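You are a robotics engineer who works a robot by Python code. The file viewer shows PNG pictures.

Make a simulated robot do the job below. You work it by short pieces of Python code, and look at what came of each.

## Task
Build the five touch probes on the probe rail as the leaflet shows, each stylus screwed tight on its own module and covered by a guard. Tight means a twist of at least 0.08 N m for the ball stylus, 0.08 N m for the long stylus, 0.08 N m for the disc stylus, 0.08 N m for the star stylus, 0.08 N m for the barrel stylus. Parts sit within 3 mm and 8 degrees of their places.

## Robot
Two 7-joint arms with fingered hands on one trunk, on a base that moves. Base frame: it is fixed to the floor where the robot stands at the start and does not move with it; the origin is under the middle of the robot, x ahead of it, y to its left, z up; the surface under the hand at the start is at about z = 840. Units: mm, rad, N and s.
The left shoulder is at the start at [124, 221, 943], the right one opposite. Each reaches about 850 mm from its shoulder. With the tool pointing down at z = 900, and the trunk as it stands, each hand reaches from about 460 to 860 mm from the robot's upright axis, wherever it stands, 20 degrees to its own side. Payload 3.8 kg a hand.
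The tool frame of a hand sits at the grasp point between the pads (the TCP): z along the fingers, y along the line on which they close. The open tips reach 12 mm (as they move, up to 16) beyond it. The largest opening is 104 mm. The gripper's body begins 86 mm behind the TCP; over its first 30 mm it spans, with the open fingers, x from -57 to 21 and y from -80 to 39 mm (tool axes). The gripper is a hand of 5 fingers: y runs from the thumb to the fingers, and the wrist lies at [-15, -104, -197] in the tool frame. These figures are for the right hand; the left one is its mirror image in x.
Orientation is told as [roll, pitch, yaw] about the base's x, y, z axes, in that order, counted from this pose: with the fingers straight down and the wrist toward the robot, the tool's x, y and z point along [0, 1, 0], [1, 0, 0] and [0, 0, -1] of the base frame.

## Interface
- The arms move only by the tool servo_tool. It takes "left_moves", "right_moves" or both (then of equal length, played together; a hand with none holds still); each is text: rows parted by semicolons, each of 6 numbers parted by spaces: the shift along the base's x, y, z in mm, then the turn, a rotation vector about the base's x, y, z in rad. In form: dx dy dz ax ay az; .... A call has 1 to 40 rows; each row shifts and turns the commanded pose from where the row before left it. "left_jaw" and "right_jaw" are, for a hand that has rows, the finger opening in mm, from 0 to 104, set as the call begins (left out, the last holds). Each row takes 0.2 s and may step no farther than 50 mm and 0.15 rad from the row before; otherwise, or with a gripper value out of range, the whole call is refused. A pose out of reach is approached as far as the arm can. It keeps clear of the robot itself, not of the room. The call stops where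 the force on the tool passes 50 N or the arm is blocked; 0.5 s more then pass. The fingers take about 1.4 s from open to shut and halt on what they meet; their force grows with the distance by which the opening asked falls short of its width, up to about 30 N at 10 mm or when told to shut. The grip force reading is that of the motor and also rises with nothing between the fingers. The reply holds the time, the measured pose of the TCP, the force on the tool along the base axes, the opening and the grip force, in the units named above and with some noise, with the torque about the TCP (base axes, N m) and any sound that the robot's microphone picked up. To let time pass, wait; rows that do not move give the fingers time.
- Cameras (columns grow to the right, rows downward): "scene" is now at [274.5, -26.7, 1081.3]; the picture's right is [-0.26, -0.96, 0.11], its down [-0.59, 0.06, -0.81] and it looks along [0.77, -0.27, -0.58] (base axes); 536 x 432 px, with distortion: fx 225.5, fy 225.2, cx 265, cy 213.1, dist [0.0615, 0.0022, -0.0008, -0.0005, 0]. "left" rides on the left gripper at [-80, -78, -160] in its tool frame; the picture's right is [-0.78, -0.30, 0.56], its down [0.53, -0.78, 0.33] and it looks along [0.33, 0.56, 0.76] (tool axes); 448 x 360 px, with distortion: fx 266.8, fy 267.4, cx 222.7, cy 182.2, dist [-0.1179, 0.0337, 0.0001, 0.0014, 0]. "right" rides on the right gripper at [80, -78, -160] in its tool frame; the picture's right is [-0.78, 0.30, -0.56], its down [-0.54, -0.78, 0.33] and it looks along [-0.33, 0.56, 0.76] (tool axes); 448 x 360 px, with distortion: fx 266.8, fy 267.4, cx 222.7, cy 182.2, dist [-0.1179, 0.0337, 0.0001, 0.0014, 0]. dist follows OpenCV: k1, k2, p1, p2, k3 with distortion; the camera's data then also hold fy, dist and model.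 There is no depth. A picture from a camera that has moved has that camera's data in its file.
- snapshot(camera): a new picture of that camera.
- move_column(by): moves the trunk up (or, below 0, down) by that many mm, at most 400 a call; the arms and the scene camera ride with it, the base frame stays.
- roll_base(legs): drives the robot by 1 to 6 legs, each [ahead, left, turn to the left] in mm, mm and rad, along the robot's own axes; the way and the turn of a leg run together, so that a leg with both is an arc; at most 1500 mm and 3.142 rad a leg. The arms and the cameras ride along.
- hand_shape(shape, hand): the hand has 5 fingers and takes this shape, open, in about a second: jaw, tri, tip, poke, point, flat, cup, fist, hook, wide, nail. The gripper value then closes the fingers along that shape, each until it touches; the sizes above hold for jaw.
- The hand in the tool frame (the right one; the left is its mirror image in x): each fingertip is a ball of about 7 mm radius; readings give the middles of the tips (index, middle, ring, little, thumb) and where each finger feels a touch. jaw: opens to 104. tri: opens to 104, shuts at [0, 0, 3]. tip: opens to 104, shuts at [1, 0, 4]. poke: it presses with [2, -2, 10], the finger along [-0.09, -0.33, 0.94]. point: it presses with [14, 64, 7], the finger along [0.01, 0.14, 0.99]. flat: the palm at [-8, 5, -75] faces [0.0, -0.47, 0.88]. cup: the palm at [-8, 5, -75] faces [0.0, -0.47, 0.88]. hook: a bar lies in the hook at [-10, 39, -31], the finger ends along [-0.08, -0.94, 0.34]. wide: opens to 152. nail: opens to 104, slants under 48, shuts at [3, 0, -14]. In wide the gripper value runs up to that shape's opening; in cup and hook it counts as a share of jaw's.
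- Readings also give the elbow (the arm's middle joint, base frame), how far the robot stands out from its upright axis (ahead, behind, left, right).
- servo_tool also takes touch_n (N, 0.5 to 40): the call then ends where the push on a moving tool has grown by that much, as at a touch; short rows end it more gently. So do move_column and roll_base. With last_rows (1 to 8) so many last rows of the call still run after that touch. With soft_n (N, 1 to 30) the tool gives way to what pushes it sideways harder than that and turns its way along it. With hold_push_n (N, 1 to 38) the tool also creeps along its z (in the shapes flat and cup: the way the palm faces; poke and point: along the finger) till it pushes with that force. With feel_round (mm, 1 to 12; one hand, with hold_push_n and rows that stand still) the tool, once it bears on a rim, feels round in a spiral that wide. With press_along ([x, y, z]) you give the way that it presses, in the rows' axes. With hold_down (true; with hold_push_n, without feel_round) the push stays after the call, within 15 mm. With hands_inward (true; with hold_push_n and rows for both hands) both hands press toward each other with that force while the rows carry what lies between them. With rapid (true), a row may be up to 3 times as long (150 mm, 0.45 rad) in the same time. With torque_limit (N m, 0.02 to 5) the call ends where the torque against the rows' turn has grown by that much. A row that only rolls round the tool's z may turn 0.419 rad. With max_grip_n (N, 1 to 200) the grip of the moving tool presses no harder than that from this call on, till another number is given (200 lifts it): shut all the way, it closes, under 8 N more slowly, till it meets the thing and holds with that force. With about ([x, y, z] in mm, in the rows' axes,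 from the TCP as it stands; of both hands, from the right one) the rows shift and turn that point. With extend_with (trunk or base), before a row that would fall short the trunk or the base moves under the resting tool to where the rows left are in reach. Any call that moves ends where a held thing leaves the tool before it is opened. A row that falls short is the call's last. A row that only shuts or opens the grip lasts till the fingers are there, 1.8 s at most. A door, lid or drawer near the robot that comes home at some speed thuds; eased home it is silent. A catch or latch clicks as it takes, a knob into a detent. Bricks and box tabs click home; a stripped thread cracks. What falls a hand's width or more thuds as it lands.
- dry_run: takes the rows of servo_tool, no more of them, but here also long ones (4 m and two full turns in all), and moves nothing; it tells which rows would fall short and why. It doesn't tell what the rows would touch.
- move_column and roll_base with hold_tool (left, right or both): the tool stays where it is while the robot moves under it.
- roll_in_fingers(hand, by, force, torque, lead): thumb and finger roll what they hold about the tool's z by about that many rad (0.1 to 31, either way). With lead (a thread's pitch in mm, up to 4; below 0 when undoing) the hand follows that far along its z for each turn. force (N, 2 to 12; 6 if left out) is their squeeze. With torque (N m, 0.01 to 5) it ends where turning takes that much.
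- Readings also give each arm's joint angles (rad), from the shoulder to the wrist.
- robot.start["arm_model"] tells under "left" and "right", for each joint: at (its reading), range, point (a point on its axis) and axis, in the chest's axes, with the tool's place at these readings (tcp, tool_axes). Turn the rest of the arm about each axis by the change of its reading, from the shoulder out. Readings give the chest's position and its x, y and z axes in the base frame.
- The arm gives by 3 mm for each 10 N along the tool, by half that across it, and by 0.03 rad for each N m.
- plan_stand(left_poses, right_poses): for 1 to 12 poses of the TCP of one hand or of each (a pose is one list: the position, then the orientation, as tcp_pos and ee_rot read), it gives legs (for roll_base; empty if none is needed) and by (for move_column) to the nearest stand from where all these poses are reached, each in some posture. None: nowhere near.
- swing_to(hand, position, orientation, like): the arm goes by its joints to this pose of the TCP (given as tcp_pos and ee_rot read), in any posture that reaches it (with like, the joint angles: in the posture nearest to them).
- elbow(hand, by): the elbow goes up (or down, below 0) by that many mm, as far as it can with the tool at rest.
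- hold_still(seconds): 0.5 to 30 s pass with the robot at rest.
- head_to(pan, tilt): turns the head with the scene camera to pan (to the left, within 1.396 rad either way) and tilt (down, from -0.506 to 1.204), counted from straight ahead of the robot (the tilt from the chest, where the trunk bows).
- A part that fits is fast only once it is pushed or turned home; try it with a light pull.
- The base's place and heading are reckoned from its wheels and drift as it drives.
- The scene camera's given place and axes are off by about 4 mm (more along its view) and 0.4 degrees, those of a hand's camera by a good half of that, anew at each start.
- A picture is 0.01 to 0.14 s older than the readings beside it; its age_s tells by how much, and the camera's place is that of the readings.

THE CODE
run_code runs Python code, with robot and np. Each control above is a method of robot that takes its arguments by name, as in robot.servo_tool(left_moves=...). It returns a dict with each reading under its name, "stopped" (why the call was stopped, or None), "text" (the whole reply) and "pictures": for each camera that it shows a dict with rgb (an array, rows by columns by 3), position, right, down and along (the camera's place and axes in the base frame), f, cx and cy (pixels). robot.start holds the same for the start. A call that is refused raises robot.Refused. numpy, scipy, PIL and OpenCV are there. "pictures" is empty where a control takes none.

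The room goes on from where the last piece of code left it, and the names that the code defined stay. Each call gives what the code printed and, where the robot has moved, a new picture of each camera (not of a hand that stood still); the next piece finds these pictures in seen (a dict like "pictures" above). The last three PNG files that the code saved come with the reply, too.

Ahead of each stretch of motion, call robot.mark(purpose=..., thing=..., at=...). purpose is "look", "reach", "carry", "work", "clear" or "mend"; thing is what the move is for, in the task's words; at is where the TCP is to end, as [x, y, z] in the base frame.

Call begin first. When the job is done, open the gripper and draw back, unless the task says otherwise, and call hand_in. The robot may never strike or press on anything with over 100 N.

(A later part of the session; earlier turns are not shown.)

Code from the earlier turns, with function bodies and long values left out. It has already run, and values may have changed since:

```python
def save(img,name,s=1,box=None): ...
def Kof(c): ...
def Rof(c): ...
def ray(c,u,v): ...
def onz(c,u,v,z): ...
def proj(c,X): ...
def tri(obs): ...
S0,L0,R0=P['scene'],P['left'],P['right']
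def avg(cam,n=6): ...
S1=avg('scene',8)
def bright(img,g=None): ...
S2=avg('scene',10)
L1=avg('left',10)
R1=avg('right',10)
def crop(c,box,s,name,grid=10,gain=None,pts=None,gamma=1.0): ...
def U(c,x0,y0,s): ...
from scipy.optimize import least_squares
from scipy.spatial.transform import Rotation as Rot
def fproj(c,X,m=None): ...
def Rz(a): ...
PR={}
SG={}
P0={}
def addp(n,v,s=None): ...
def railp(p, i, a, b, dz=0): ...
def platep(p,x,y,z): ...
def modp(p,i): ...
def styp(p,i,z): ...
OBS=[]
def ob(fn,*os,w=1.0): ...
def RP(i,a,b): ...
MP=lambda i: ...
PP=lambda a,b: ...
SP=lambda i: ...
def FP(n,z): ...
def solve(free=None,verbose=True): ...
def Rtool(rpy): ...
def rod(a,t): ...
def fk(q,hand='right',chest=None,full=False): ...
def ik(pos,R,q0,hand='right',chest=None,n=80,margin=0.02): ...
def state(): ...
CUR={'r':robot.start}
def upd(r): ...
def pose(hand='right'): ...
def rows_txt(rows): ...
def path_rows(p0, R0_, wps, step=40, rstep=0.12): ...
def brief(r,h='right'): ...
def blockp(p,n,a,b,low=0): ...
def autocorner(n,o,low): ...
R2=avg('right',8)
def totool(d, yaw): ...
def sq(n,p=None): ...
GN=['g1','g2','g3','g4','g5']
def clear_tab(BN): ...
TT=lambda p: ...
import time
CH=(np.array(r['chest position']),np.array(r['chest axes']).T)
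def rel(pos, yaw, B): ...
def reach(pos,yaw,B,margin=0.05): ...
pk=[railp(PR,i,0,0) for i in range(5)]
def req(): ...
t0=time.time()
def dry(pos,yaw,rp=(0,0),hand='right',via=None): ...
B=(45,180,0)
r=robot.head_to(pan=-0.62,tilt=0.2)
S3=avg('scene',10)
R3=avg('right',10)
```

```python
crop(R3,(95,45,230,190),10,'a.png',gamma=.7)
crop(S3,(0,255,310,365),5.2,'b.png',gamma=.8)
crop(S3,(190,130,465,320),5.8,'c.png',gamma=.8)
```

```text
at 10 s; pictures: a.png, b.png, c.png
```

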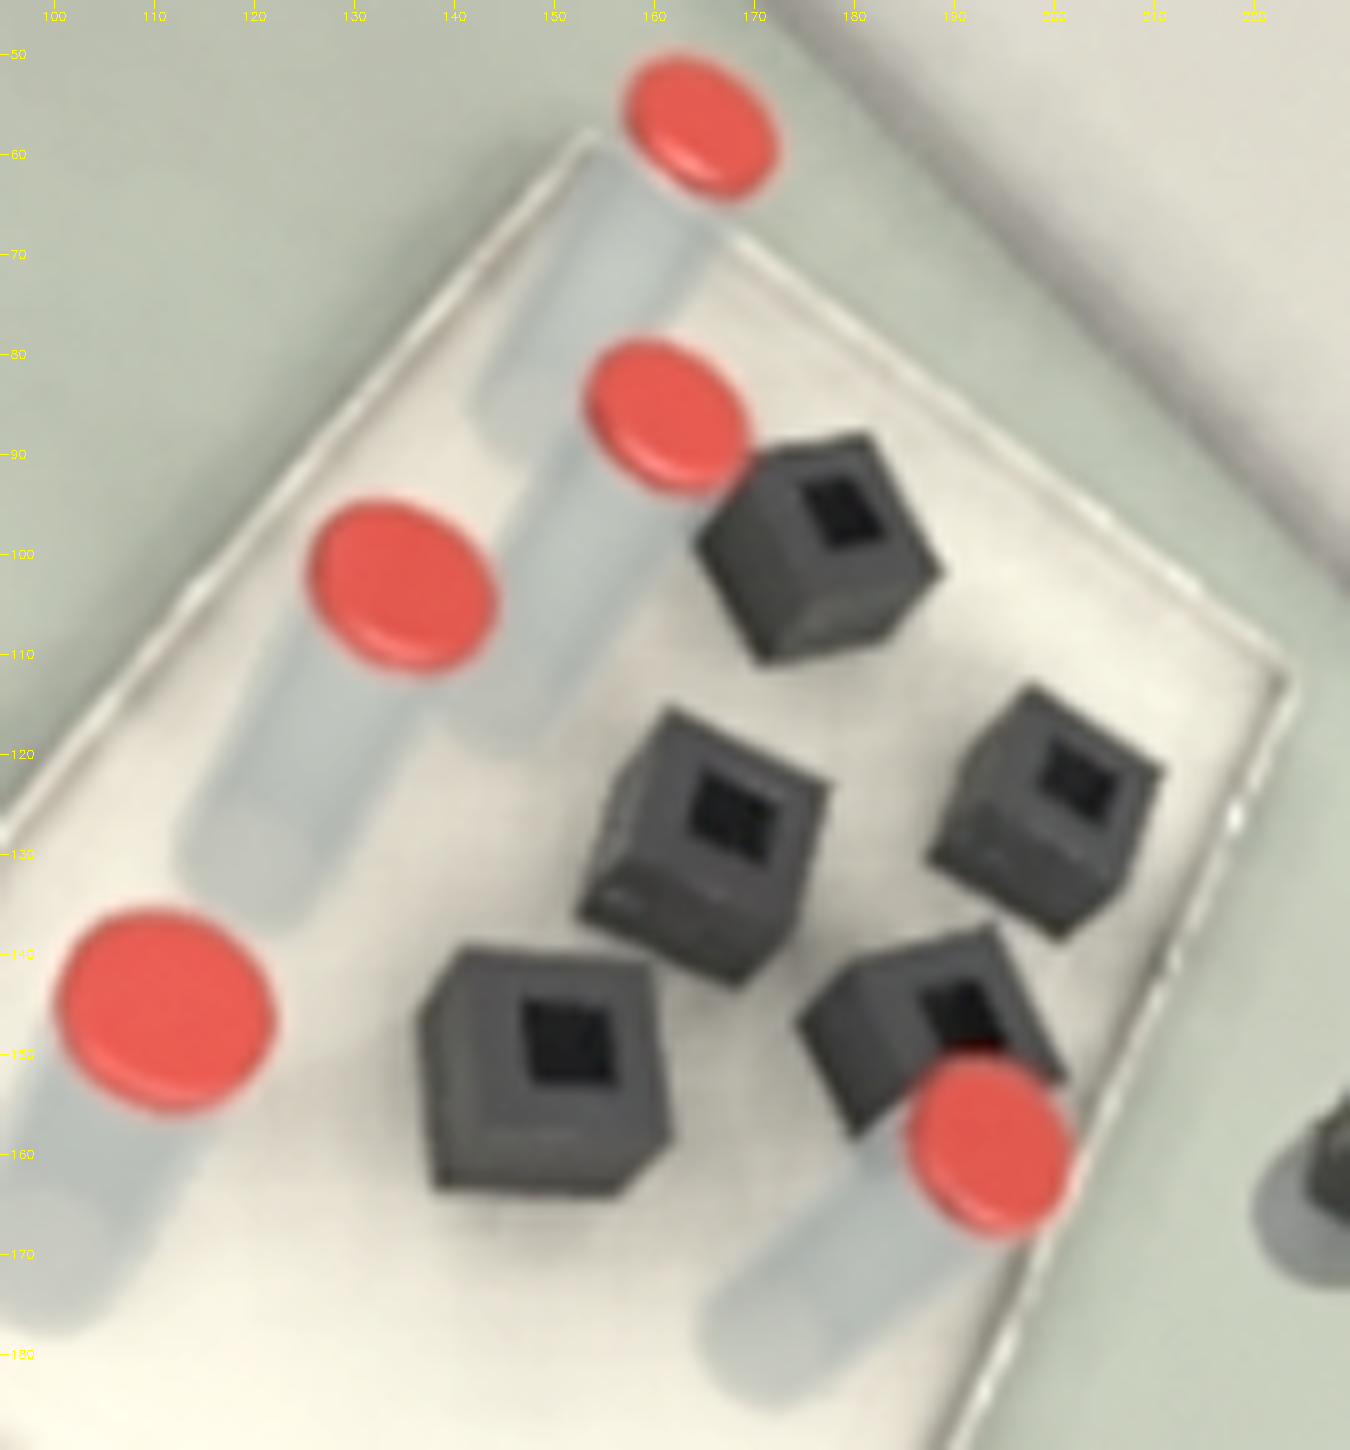

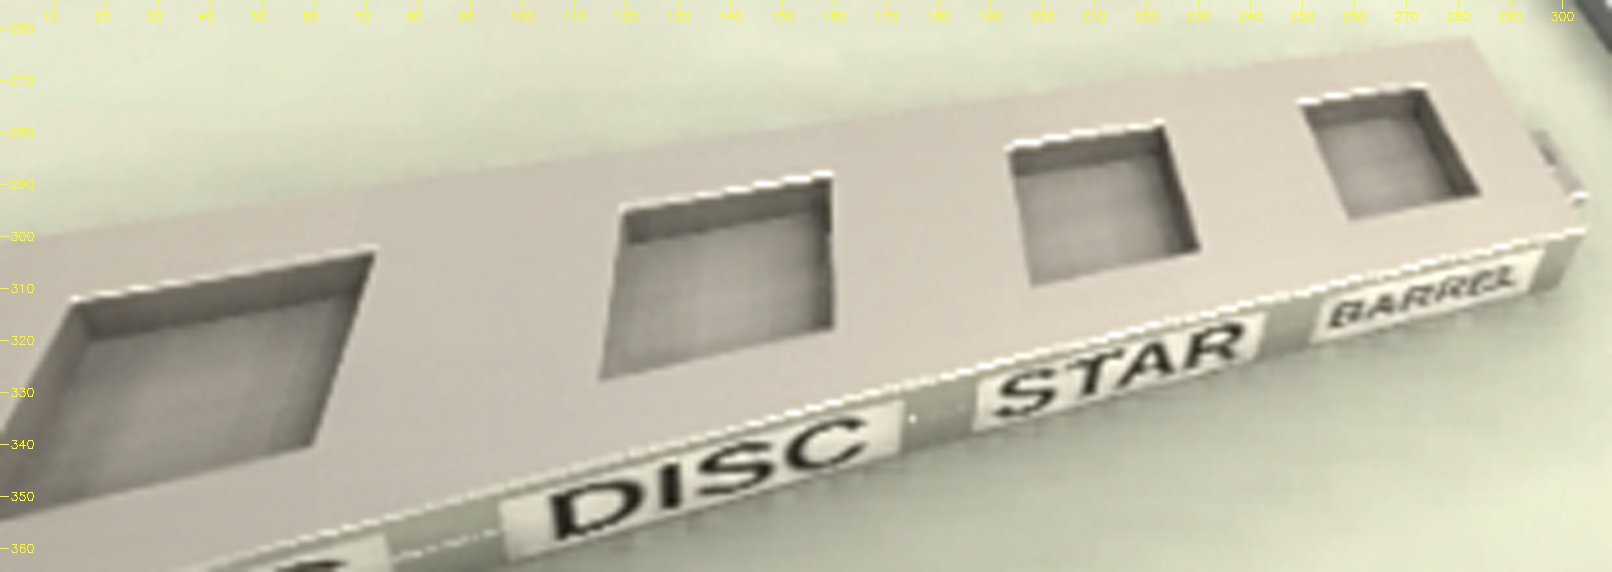

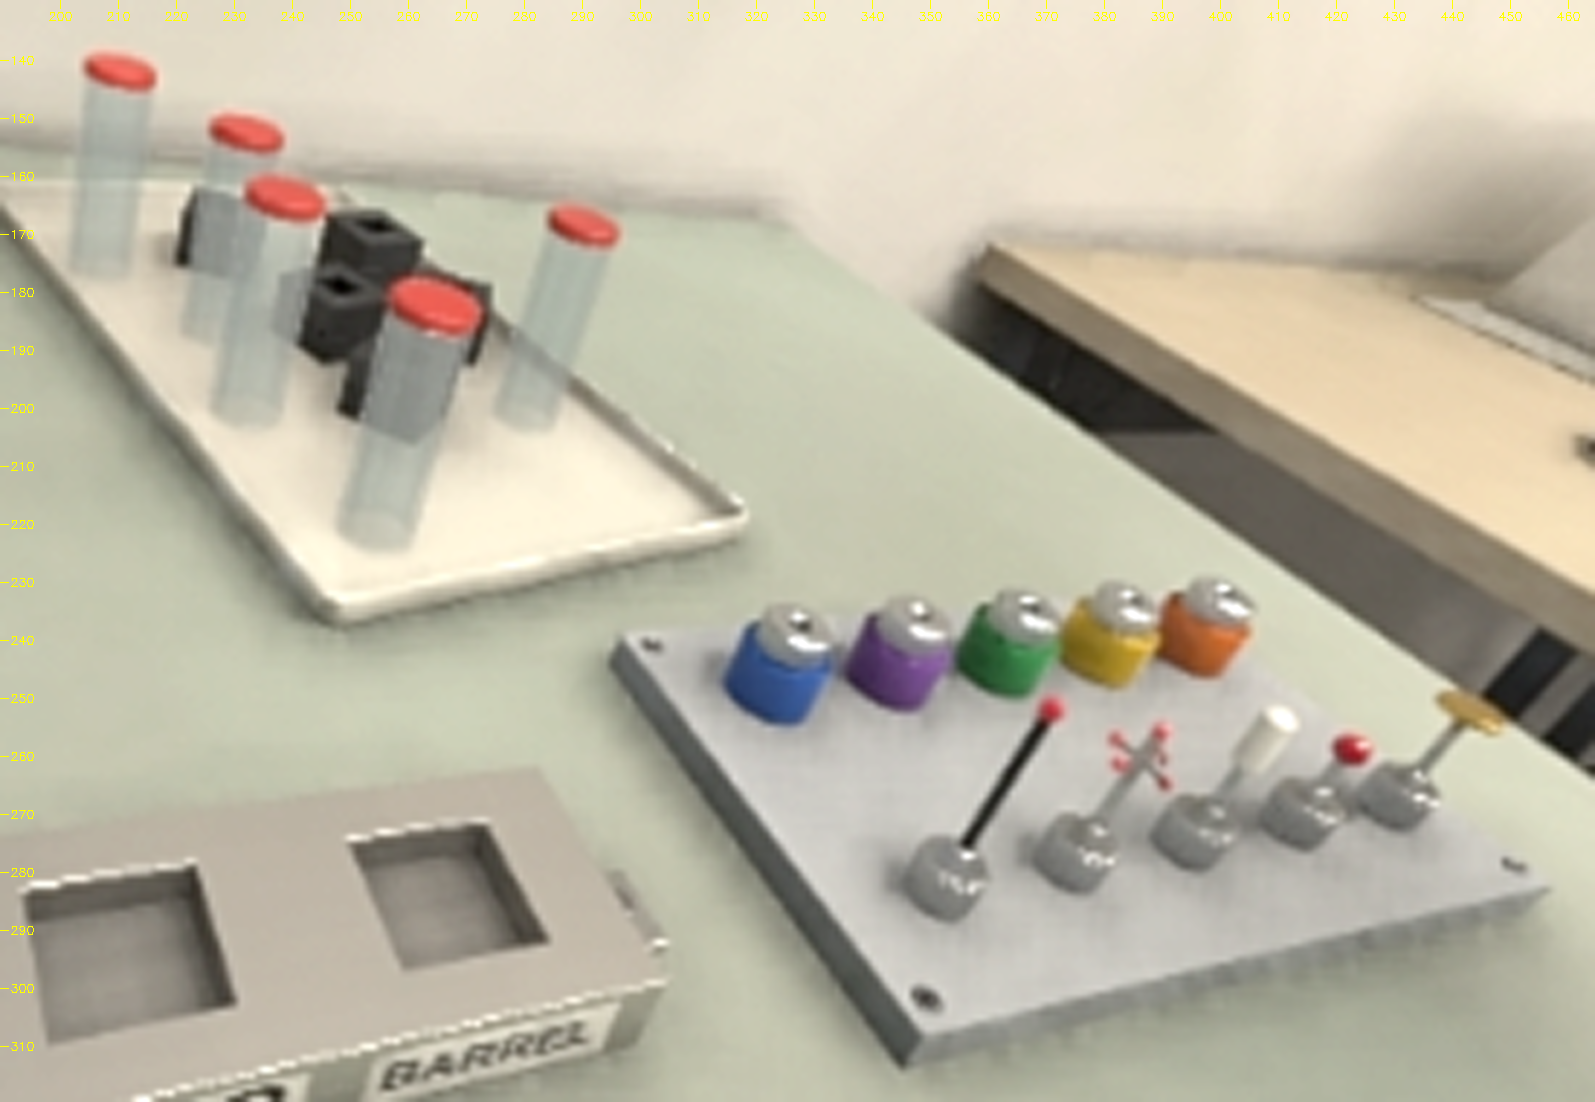

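```python
for c in (S0,S1,S2,L0,L1,R0,R1,R2): c['old']=True
addp('old',[0,0,0],[5,5,.01])
def cpose(c,p):
    m=p[c['name']]; Rc=Rof(c); pos=c['position']+Rc.T@m[:3]; Rc=Rot.from_rotvec(m[3:]).as_matrix().T@Rc
    if c.get('old'):
        o=p['old']; pos=Rz(o[2])@pos+[o[0],o[1],0]; Rc=Rc@Rz(o[2]).T
    return pos,Rc
def cproj(c,X,ps):
    Y=(np.atleast_2d(X)-ps[0])@ps[1].T
    x=Y[:,0]/Y[:,2];y=Y[:,1]/Y[:,2];r2=x*x+y*y;k1,k2,p1,p2,k3=c['dist']
    g=1+k1*r2+k2*r2*r2
    return np.stack([c['f']*(x*g+2*p1*x*y+p2*(r2+2*x*x))+c['cx'],c['fy']*(y*g+p1*(r2+2*y*y)+2*p2*x*y)+c['cy']],1)
def cc(c):
    d=dict(c); pos,Rc=cpose(c,PR); d['position']=pos; d['right'],d['down'],d['along']=Rc; return d
def pj(c,X): return cproj(c,np.array(X,float),cpose(c,PR))
EOBS=[] # (fn,c,uv,normals,w)
XOBS=[] # extra residual functions
def solve(free=None,verbose=True,show=None,obs=None,eobs=None):
    obs=OBS if obs is None else obs; eobs=EOBS if eobs is None else eobs
    names=list(PR) if free is None else free
    idx=np.cumsum([0]+[len(PR[n]) for n in names])
    groups={}
    for fn,(c,u,v),w in obs: groups.setdefault(id(c),[c,[],[],[]]); g=groups[id(c)]; g[1].append(fn); g[2].append((u,v)); g[3].append(w)
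    def unpack(x):
        p=dict(PR)
        for k,n in enumerate(names): p[n]=x[idx[k]:idx[k+1]]
        return p
    def res(x):
        p=unpack(x); out=[]; cache={}
        def ps(c):
            if id(c) not in cache: cache[id(c)]=cpose(c,p)
            return cache[id(c)]
        for c,fns,uv,w in groups.values():
            out.append(((cproj(c,np.array([f(p) for f in fns]),ps(c))-np.array(uv))*np.array(w)[:,None]/0.3).ravel())
        for fn,c,uv,nr,w in eobs: out.append(((cproj(c,fn(p),ps(c))-uv)*nr).sum(1)*w/0.3)
        for f in XOBS: out.append(np.atleast_1d(f(p)))
        for n in names: out.append((p[n]-P0[n])/SG[n])
        return np.concatenate(out)
    s=least_squares(res,np.concatenate([PR[n] for n in names]),x_scale='jac',loss='soft_l1',f_scale=2.,max_nfev=15,ftol=1e-6)
    PR.update({k:np.array(v) for k,v in unpack(s.x).items()})
    if verbose:
        sd=np.sqrt(np.diag(np.linalg.inv(s.jac.T@s.jac)))
        for k,n in enumerate(names):
            if show is None or n in show: print(n,np.round(PR[n],4).tolist(),'+-',np.round(sd[idx[k]:idx[k+1]],3).tolist())
        k=0;o=[]
        for c,fns,uv,w in groups.values():
            r_=s.fun[k:k+2*len(fns)]*.3;k+=2*len(fns); o.append('%s %.2f/%.1f'%(c['name'][0],np.sqrt((r_**2).mean()),np.abs(r_).max()))
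        print('rms/max',' | '.join(o))
        if eobs:
            o=[]
            for fn,c,uv,nr,w in eobs:
                r_=s.fun[k:k+len(uv)]*.3/w;k+=len(uv);o.append('%s%.2f'%(c['name'][0],np.sqrt((r_**2).mean())))
            print('edges',' '.join(o[-30:]))
r3=U(R3,95,45,10); s3b=U(S3,0,255,5.2); s3c=U(S3,190,130,5.8); r3f=U(R3,0,0,3.5)
for n,o in dict(g1=[r3(167,1008),s3c(434,303)],g2=[r3(403,585),s3c(285,196)],g3=[r3(670,415),s3c(247,131)],g4=[r3(703,126),s3c(120,69)],g5=[r3(991,1144),s3c(584,224)],
  b1=[r3(568,1043)],b2=[r3(734,816),s3c(339,286)],b3=[r3(842,511)],b4=[r3(1079,781),s3c(376,226)]).items(): ob(FP(n,'z'+n[0]),*o,w=.7)
ob(RP(1,1,1),s3b(71,301));ob(RP(1,1,-1),s3b(377,248));ob(RP(1,-1,-1),s3b(314,446))
ob(RP(2,1,1),s3b(620,209));ob(RP(2,1,-1),s3b(832,175));ob(RP(2,-1,-1),s3b(835,329));ob(RP(2,-1,1),s3b(598,383))
ob(RP(3,1,1),s3b(1007,149));ob(RP(3,1,-1),s3b(1164,123));ob(RP(3,-1,-1),s3b(1202,251));ob(RP(3,-1,1),s3b(1030,290))
ob(RP(4,1,1),s3b(1299,103));ob(RP(4,1,-1),s3b(1424,87));ob(RP(4,-1,-1),s3b(1483,195));ob(RP(4,-1,1),s3b(1350,222))
ob(MP(0),s3c(800,624),w=.6);ob(MP(0),r3f(364,904));ob(MP(1),r3f(465,981));ob(MP(2),r3f(563,1052));ob(MP(4),r3f(741,1178))
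ob(PP(0,2),s3c(651,646),r3f(343,817));ob(PP(1,2),s3c(926,998),r3f(88,1111));ob(PP(1,3),s3c(1515,864));ob(PP(0,3),r3f(775,1143))
ob(SP(0),s3c(1051,709),r3f(221,1099));ob(SP(3),s3c(1352,749));ob(SP(1),s3c(1161,732))
solve(verbose=False)
for n,tops,bots in [
 ('b1',[r3(461,942),r3(652,958),r3(676,1139)],[r3(433,1194),r3(622,1199),r3(415,1015)]),
 ('b2',[r3(668,703),r3(835,783)],[r3(573,915),r3(738,992)]),
 ('b3',[r3(870,429),r3(947,574)],[r3(692,540),r3(760,669)]),
 ('b4',[r3(1031,679),r3(1168,769)],[r3(922,859),r3(1061,944)]),
 ('b5',[r3(995,924),r3(1072,1081)],[r3(793,1020),r3(853,1144)])]:
    print(n,[autocorner(n,o,0) for o in tops],[autocorner(n,o,1) for o in bots])
solve()
```

```text
b1 [np.float64(0.3), np.float64(0.5), np.float64(0.4)] [np.float64(0.4), np.float64(0.2), np.float64(0.4)]
b2 [np.float64(0.4), np.float64(0.5)] [np.float64(0.4), np.float64(0.2)]
b3 [np.float64(0.3), np.float64(0.2)] [np.float64(1.7), np.float64(0.3)]
b4 [np.float64(0.0), np.float64(0.1)] [np.float64(0.5), np.float64(0.5)]
b5 [np.float64(0.3), np.float64(0.1)] [np.float64(0.2), np.float64(3.9)]
scene [-0.734, 1.0818, -7.2846, 0.0, 0.0039, -0.0025] +- [0.587, 1.492, 0.567, 0.001, 0.001, 0.001]
left [0.6034, 0.3591, 3.4264, 0.0037, 0.0035, 0.0] +- [1.149, 1.197, 1.339, 0.002, 0.003, 0.002]
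right [0.4202, 0.6843, 5.1857, 0.0017, 0.0017, 0.0024] +- [1.47, 1.083, 1.047, 0.002, 0.002, 0.001]
rail [476.7842, 122.4974, -0.1798, 862.4784, 74.0454, 37.3312] +- [1.001, 0.568, 0.001, 2.48, 0.381, 0.204]
plate [466.481, -272.0768, -0.179, 853.0515, 50.0833, 882.7854, -80.2209] +- [1.134, 2.257, 0.002, 2.56, 0.276, 2.397, 0.455]
pl2 [27.6842, -106.9861, 127.2629, -127.3385, 34.8546, -115.1368, 135.3631, -135.4158] +- [0.349, 0.588, 0.7, 0.753, 0.679, 0.674, 0.805, 0.86]
zg [932.9788] +- [2.25]
zb [869.944] +- [2.611]
zt [852.4928] +- [3.088]
zs [921.0538, 907.6652, 906.4285, 888.1568, 898.6339] +- [2.232, 2.3, 2.334, 2.379, 2.386]
g1 [607.9701, -101.3801] +- [1.742, 1.52]
g2 [692.795, -91.4336] +- [2.089, 1.514]
g3 [756.4853, -107.3515] +- [2.463, 1.646]
g4 [820.4264, -80.9677] +- [2.859, 1.589]
g5 [669.0904, -213.6168] +- [2.06, 2.094]
b1 [681.797, -153.4571] +- [2.092, 1.811]
b2 [744.4703, -156.5098] +- [2.409, 1.86]
b3 [826.8017, -142.1815] +- [2.894, 1.863]
b4 [806.127, -212.16] +- [2.778, 2.191]
b5 [737.0131, -213.4176] +- [2.438, 2.151]
t1 [571.3465, -254.1499] +- [2.27, 2.557]
t2 [893.4101, -248.5023] +- [4.061, 2.829]
t3 [891.3136, -53.7459] +- [4.455, 2.144]
t4 [565.599, -58.715] +- [3.747, 2.143]
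bs [35.0124, 26.438] +- [0.286, 0.427]
yb1 [0.6005] +- [0.012]
yb2 [0.2263] +- [0.011]
yb3 [0.9707] +- [0.013]
yb4 [0.1078] +- [0.011]
yb5 [0.9094] +- [0.018]
old [0.3279, 2.9019, 0.0016] +- [0.3, 1.002, 0.001]
rms/max l 0.19/0.9 | s 0.23/0.5 | s 0.18/0.5 | s 0.13/0.4 | r 0.16/0.6 | r 0.29/1.9 | s 0.18/0.6
at 10 s; pictures: none, as the robot has not moved
```

```python
from scipy.spatial.transform import Slerp
def smooth_rows(wps,hand='right',step=38,rstep=0.12,rad=35,ease=True,start=None):
    # wps: list of (pos,R or None). corners rounded; orientation blended by path length
    p0,R0_=pose(hand) if start is None else start
    Pn=[p0]+[np.array(w[0],float) for w in wps]; Rs=[R0_]+[w[1] for w in wps]
    L=np.r_[0,np.cumsum([max(np.linalg.norm(Pn[i+1]-Pn[i]),1e-3) for i in range(len(wps))])]
    if Rs[-1] is None: Rs[-1]=[x for x in Rs if x is not None][-1]
    k=[i for i in range(len(Rs)) if Rs[i] is not None]
    sl=Slerp(L[k],Rot.from_matrix(np.array([Rs[i] for i in k])))
    s=np.linspace(0,L[-1],600); X=np.stack([np.interp(s,L,np.array(Pn)[:,j]) for j in range(3)],1)
    for i in range(1,len(Pn)-1):
        d=min(rad,(L[i]-L[i-1])/2,(L[i+1]-L[i])/2); m=np.abs(s-L[i])<d
        a=Pn[i]+(Pn[i-1]-Pn[i])*d/(L[i]-L[i-1]); b=Pn[i]+(Pn[i+1]-Pn[i])*d/(L[i+1]-L[i]); t=((s[m]-L[i]+d)/(2*d))[:,None]
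        X[m]=(1-t)**2*a+2*t*(1-t)*Pn[i]+t*t*b
    RR=sl(np.clip(s,0,L[-1]))
    cost=np.maximum(np.linalg.norm(np.diff(X,axis=0),axis=1)/step,(RR[1:]*RR[:-1].inv()).magnitude()/rstep)
    C=np.r_[0,np.cumsum(cost+1e-9)]; tot=C[-1]
    n=int(np.ceil(tot))
    if ease and tot>1.5:
        n=int(np.ceil(tot+1.2)); w=np.ones(n); w[0]=.5; w[-1]=.3
    else: n=max(n,1); w=np.ones(n)
    cs=np.r_[0,np.cumsum(w)]/w.sum()*tot
    ss=np.clip(np.interp(cs,C,s),0,L[-1]); XX=np.stack([np.interp(ss,s,X[:,j]) for j in range(3)],1); Q=sl(ss)
    return [np.r_[XX[i+1]-XX[i],(Q[i+1]*Q[i].inv()).as_rotvec()] for i in range(n)]
def go(wps,jaw=None,check=True,step=38,rad=35,rstep=0.12,ease=True,extra=None,**kw):
    rows=smooth_rows(wps,step=step,rad=rad,rstep=rstep,ease=ease)+(extra or [])
    if check:
        t=robot.dry_run(right_moves=rows_txt(rows))['text']
        if not t.startswith('every row'): print('NOT MOVED:',t); return None
    if jaw is not None: kw['right_jaw']=jaw
    r=robot.servo_tool(right_moves=rows_txt(rows),**kw); brief(r); print('    elbow',r['right_elbow'],'q',r['right_joint angles']); return r
def Y(y): return Rtool([0,0,y])
def mark(p,t,at): robot.mark(purpose=p,thing=t,at=[float(round(x,1)) for x in at])
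def look(cam='right',n=6):
    c=avg(cam,n); c['name']=cam; c['tool']=pose('right'); c['tips']=np.array(CUR['r']['right_fingertips']); return c
tgt=np.r_[PR['b4'],985]
mark('reach','black block',np.r_[PR['b4'],866])
r=go([(tgt,Y(PR['yb4'][0]))],jaw=48)
print(r['right_fingertips'],r['chest position'])
R4=look();S4=look('scene')
crop(R4,(60,60,400,360),4.5,'a.png',gamma=.7,grid=20)
crop(S4,(170,30,330,220),7,'b.png',gamma=.7)
```

```text
t 12.4 stopped None | pos [805.2, -212.6, 985.2] rot [0.0, 0.003, 0.109] F [0.2, -0.4, -0.4] T [0.01, 0.03, -0.02] gap 48.1 grip 0.1
    right joints allow a turn about the tool's z of: [1.047, 0.0]
    elbow [412.1, -160.5, 1046.7] q [2.375, 0.571, -1.41, 0.422, 1.525, -1.398, -0.251]
[[9.6, 31.3, 4.1], [-8.8, 30.9, 4.0], [-25.2, -7.1, -55.3], [-36.6, -9.6, -61.8], [-0.1, -31.6, 2.9]] [136.8, 192.1, 958.6]
at 12 s; pictures: scene, right, a.png, b.png
```

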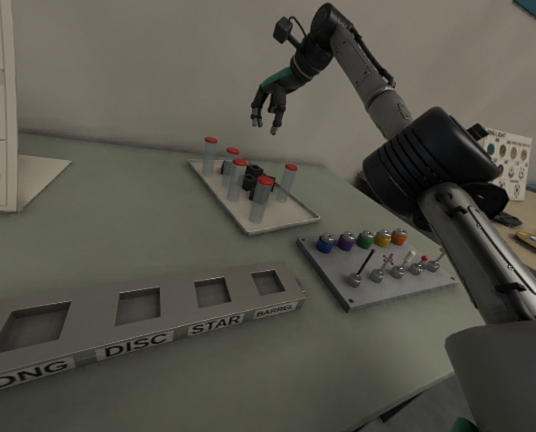

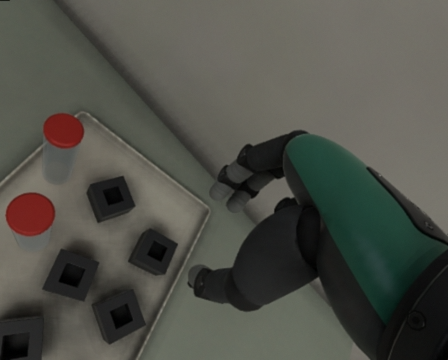

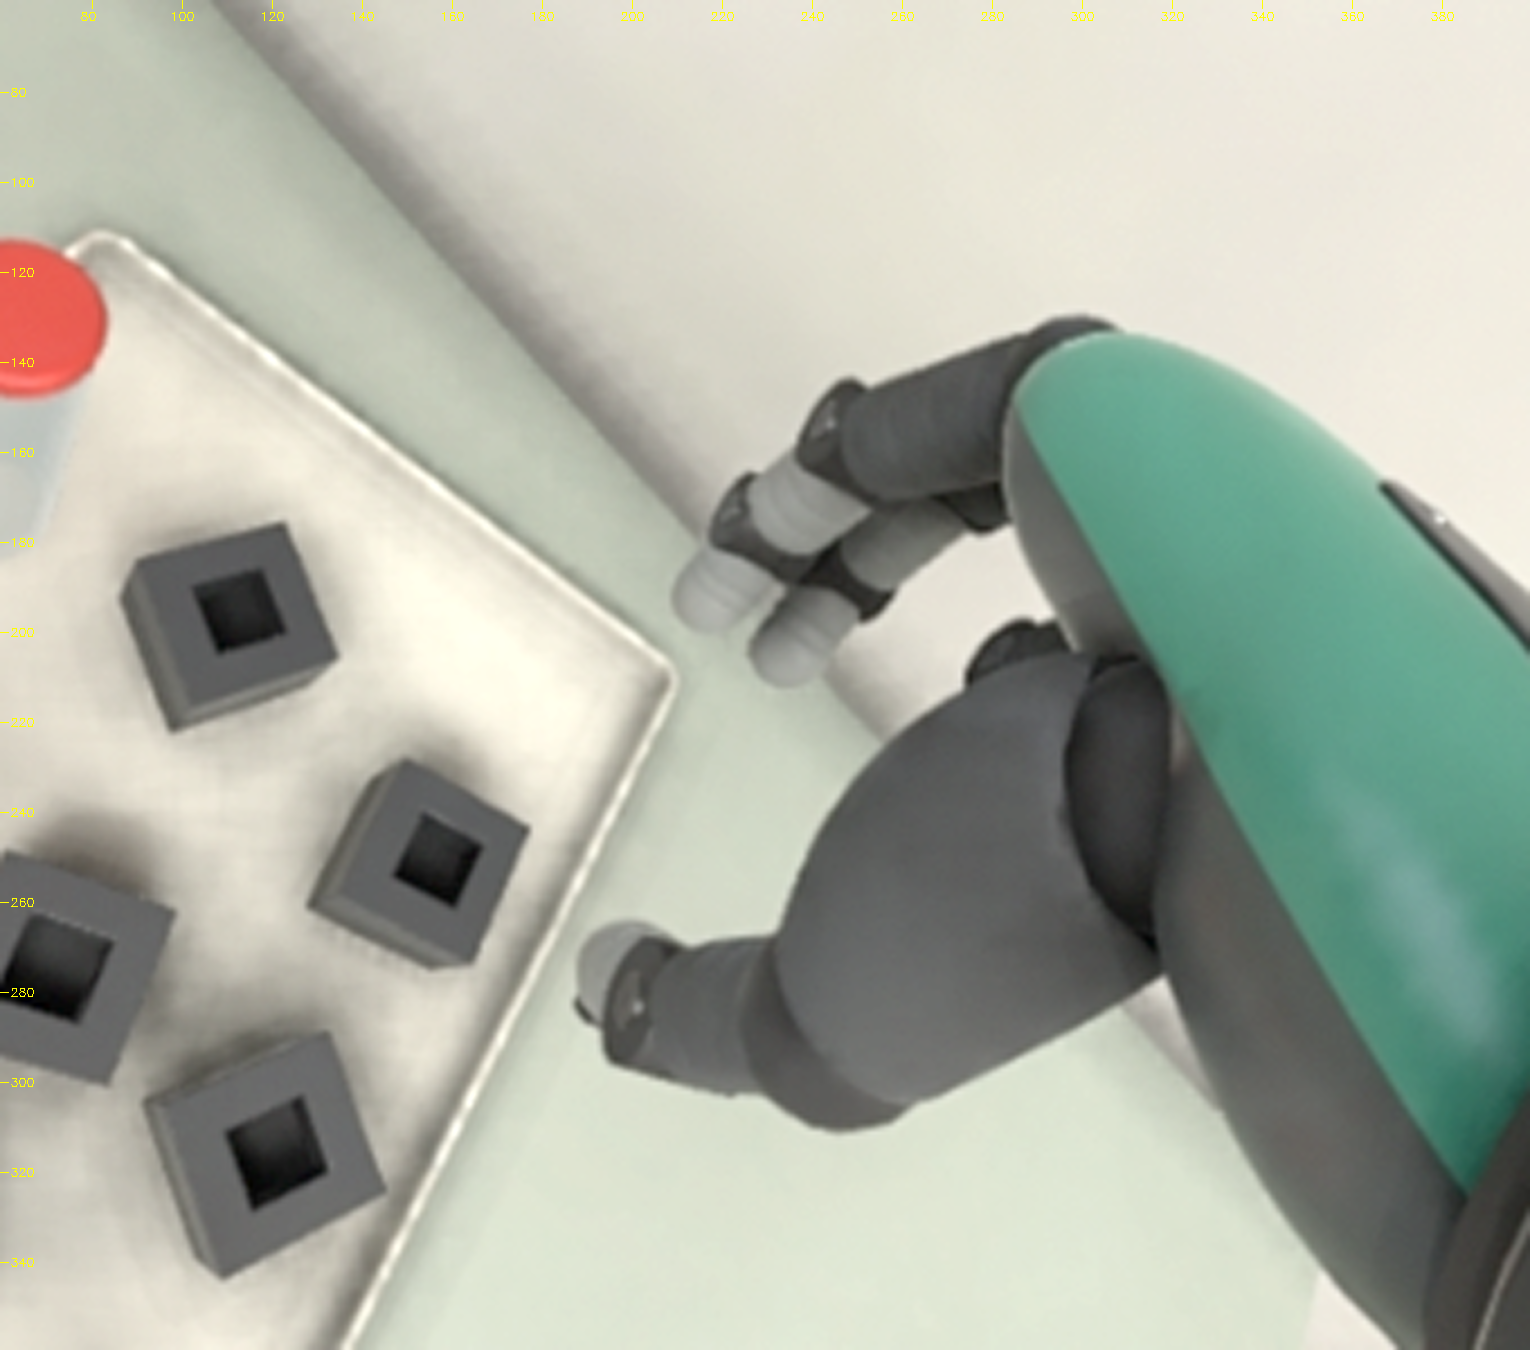

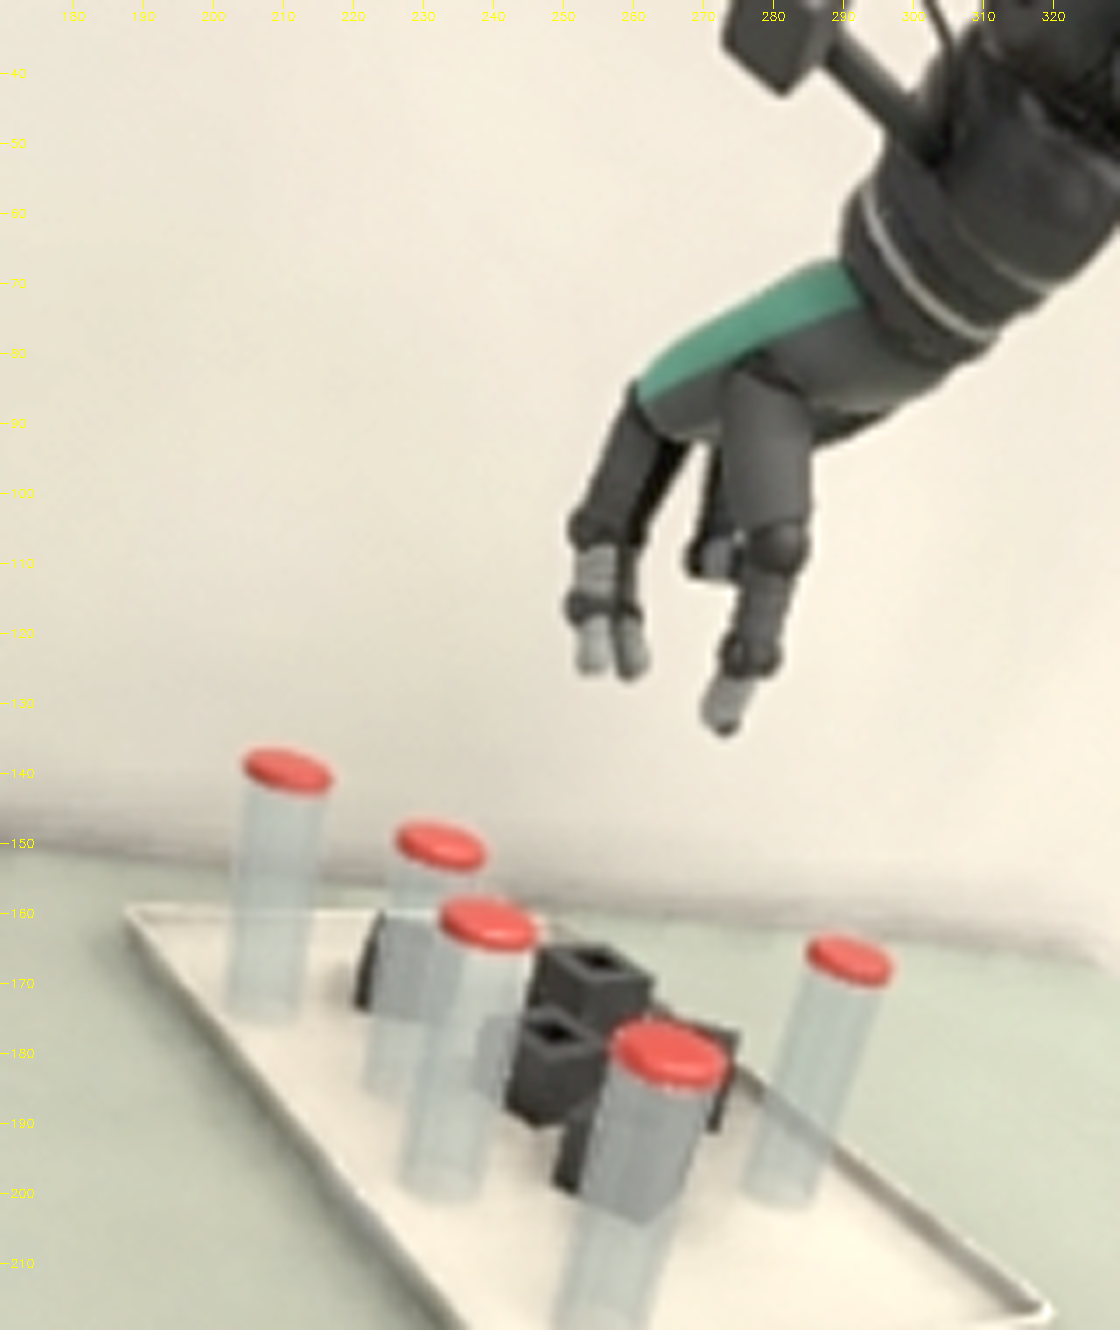

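```python
from scipy.ndimage import map_coordinates, gaussian_filter
def chan(c,mode):
    k='_'+mode
    if k not in c:
        f=c['rgb'].astype(float)
        c[k]={'gray':lambda:f.mean(2),'red':lambda:f[...,0]-(f[...,1]+f[...,2])/2,'sat':lambda:f.max(2)-f.min(2)}[mode]()
    return c[k]
def find_edges(c,fn,fnt,R=2.5,pol=0,mode='gray',thr=3,mask=None):
    # fn: points; fnt: points a little further on along the curve. normal = tangent turned so that pol>0 means brighter to the normal's side
    a=pj(c,fn(PR)); b=pj(c,fnt(PR)); t=b-a; t/=np.linalg.norm(t,axis=1)[:,None]+1e-12; nr=np.stack([t[:,1],-t[:,0]],1)
    im=chan(c,mode); s=np.arange(-R-1,R+1.01,.25); H,W=im.shape
    prof=0
    for k in(-.5,0,.5):
        pts=a[:,None]+s[None,:,None]*nr[:,None]+k*t[:,None]
        prof=prof+map_coordinates(im,[pts[...,1],pts[...,0]],order=3,mode='nearest')/3
    g=(prof[:,4:]-prof[:,:-4]); ss=s[2:-2]
    g=np.abs(g) if np.all(pol==0) else g*np.reshape(pol,(-1,1))
    j=np.argmax(g[:,1:-1],1)+1; i=np.arange(len(a)); g0,g1,g2=g[i,j-1],g[i,j],g[i,j+1]
    ok=(g1>thr)&(g1>=g0)&(g1>=g2)&(a[:,0]>3)&(a[:,0]<W-4)&(a[:,1]>3)&(a[:,1]<H-4)
    d=ss[j]+.25*np.clip(.5*(g0-g2)/(g0-2*g1+g2-1e-9),-1,1)
    uv=a+d[:,None]*nr
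    if mask is not None: ok&=mask[np.clip(a[:,1].round().astype(int),0,H-1),np.clip(a[:,0].round().astype(int),0,W-1)]>0
    return ok,uv,nr,d
def mkE(c,fn,fnt,w=.4,**kw):
    ok,uv,nr,d=find_edges(c,fn,fnt,**kw)
    if ok.sum()<2: return []
    return [((lambda p:fn(p)[ok]),c,uv[ok],nr[ok],w)]
def sqpts(n=5,lo=-.7,hi=.7,eps=0):
    t=np.linspace(lo,hi,n)+eps; o=np.ones(n)
    return np.concatenate([np.c_[o,t],np.c_[-t,o],np.c_[-o,-t],np.c_[t,-o]]) # ccw from above
addp('bh',[15])
def blk(p,n,uv,half,dz=0): return np.c_[uv*half,np.zeros(len(uv))+dz]@Rz(p['y'+n][0]).T+np.r_[p[n],p['zb'][0]]
def block_edges(c,n,R=2.5,mask=None,w=.4):
    E=[]; A=sqpts(4,-.55,.55);B_=sqpts(4,-.55,.55,.02)
    E+=mkE(c,lambda p:blk(p,n,A,p['bh'][0]/2),lambda p:blk(p,n,B_,p['bh'][0]/2),R=R,thr=2.5,mask=mask,w=w)
    A2=sqpts(5);B2=sqpts(5,eps=.02); nrm=np.repeat([[1,0],[0,1],[-1,0],[0,-1]],5,0)@Rz(PR['y'+n][0])[:2,:2].T
    vis=((cc(c)['position'][:2]-blk(PR,n,A2,PR['bs'][0]/2)[:,:2])*nrm).sum(1)>0
    low=vis*1.
    E+=mkE(c,lambda p:blk(p,n,A2,p['bs'][0]/2,-low*p['bs'][1]),lambda p:blk(p,n,B2,p['bs'][0]/2,-low*p['bs'][1]),R=R,thr=8,mask=mask,w=w)
    return E
addp('gc',[15,4])
def cyl_sil(c,center,rad,ztop,zbot,n=20,a0=0,a1=2*np.pi):
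    th=np.linspace(a0,a1,n,endpoint=False); d=cc(c)['position'][:2]-center(PR)[:2]
    near=(np.cos(th)*d[0]+np.sin(th)*d[1])>0
    def f(e): return lambda p:np.c_[center(p)[0]+rad(p)*np.cos(th+e),center(p)[1]+rad(p)*np.sin(th+e),np.where(near,zbot(p),ztop(p))]
    return f(0),f(.02)
def cap_edges(c,g,R=2.5,mask=None,w=.3):
    return mkE(c,*cyl_sil(c,lambda p:p[g],lambda p:p['gc'][0],lambda p:p['zg'][0],lambda p:p['zg'][0]-p['gc'][1]),R=R,mode='red',thr=8,mask=mask,w=w)
def epts(E): return [q for e in E for q in e[2]]
def circ(c,X,r,n=24):
    X=np.array(X,float); d=X-cc(c)['position']; d/=np.linalg.norm(d); a=np.cross(d,[0,0.1,1]);a/=np.linalg.norm(a);b=np.cross(d,a); th=np.linspace(0,2*np.pi,n)
    return pj(c,X+r*(np.cos(th)[:,None]*a+np.sin(th)[:,None]*b))
def ring(c,X,r,n=32):
    th=np.linspace(0,2*np.pi,n); return pj(c,np.array(X,float)+r*np.c_[np.cos(th),np.sin(th),0*th])
def tipsw(c): return c['tool'][0]+c['tips']@c['tool'][1].T
base_E=list(EOBS)
for it,R_ in enumerate((4,2,1.5)):
    E=[]
    for n in('b2','b3','b4','b5','b1'): E+=block_edges(R4,n,R_)
    for g in('g3','g4'): E+=cap_edges(R4,g,R_)
    for c in(R3,S3,S4):
        for g in GN: E+=cap_edges(c,g,min(R_,2))
    for n in('b1','b3','b4'): E+=block_edges(R3,n,1.5)
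    EOBS[:]=base_E+E
    solve(verbose=it==2)
tw=tipsw(R4)
crop(R4,(0,100,270,360),5.5,'a.png',gamma=.7,grid=20,pts=epts([e for e in E if e[1] is R4])+[circ(R4,tw[i],7.5) for i in(0,1,4)])
tw=tipsw(S4)
crop(S4,(230,60,320,145),14,'b.png',gamma=.6,pts=[circ(S4,tw[i],7.5) for i in range(5)])
```

```text
scene [-0.3137, -0.0403, -7.7868, 0.0005, 0.0034, -0.0024] +- [0.489, 1.203, 0.229, 0.001, 0.001, 0.001]
left [0.5248, 0.4705, 1.927, 0.0041, 0.0032, -0.0008] +- [1.013, 1.117, 0.916, 0.002, 0.002, 0.001]
right [-1.2313, 1.2099, 4.0512, 0.0042, 0.0048, 0.0033] +- [1.183, 0.928, 0.642, 0.001, 0.001, 0.001]
rail [476.3725, 122.5016, -0.1796, 864.6723, 73.7854, 37.2022] +- [0.565, 0.481, 0.001, 1.214, 0.13, 0.095]
plate [466.1777, -270.5661, -0.1789, 855.16, 49.877, 884.7761, -79.9024] +- [0.809, 0.885, 0.001, 1.227, 0.102, 1.196, 0.23]
pl2 [27.6879, -106.4644, 126.7082, -126.8335, 34.8361, -114.6038, 134.7961, -134.8605] +- [0.304, 0.272, 0.286, 0.35, 0.641, 0.356, 0.421, 0.497]
zg [935.4958] +- [1.184]
zb [872.6554] +- [1.196]
zt [854.7878] +- [2.02]
zs [922.978, 909.644, 908.3863, 890.1755, 900.5871] +- [1.183, 1.196, 1.273, 1.198, 1.305]
g1 [607.0378, -100.6145] +- [0.844, 0.768]
g2 [691.6336, -90.7057] +- [0.853, 0.767]
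g3 [755.488, -106.6538] +- [0.801, 0.762]
g4 [819.544, -80.2936] +- [0.868, 0.768]
g5 [667.947, -212.6257] +- [0.923, 0.886]
b1 [680.5445, -152.6217] +- [0.775, 0.773]
b2 [743.2858, -155.5638] +- [0.779, 0.771]
b3 [825.3945, -141.1767] +- [0.825, 0.788]
b4 [804.5812, -210.816] +- [0.837, 0.831]
b5 [735.6113, -212.605] +- [0.799, 0.833]
t1 [570.731, -252.7875] +- [1.843, 1.488]
t2 [892.4092, -247.3773] +- [2.601, 1.711]
t3 [890.0484, -53.0554] +- [3.154, 1.748]
t4 [564.8782, -57.9824] +- [3.476, 1.838]
bs [35.3375, 26.262] +- [0.149, 0.342]
yb1 [0.6007] +- [0.01]
yb2 [0.2311] +- [0.009]
yb3 [0.9765] +- [0.011]
yb4 [0.1066] +- [0.009]
yb5 [0.9161] +- [0.012]
old [0.4577, 3.6105, 0.0016] +- [0.215, 0.478, 0.001]
bh [16.6497] +- [0.157]
gc [14.2985, 3.3585] +- [0.114, 0.328]
rms/max l 0.19/0.8 | s 0.24/0.5 | s 0.19/0.5 | s 0.14/0.4 | r 0.18/0.5 | r 0.32/2.1 | s 0.20/0.6
edges r0.17 r0.09 r0.25 r0.13 r0.25 r0.27 r0.16 r0.16 r0.22 r0.24 r0.24 r0.18 r0.22 r0.23 s0.40 s0.26 s0.26 s0.33 s0.44 s0.40 s0.31 s0.28 s0.31 s0.24 r0.15 r0.45 r0.19 r0.13 r0.19 r0.14
at 12 s; pictures: a.png, b.png
```

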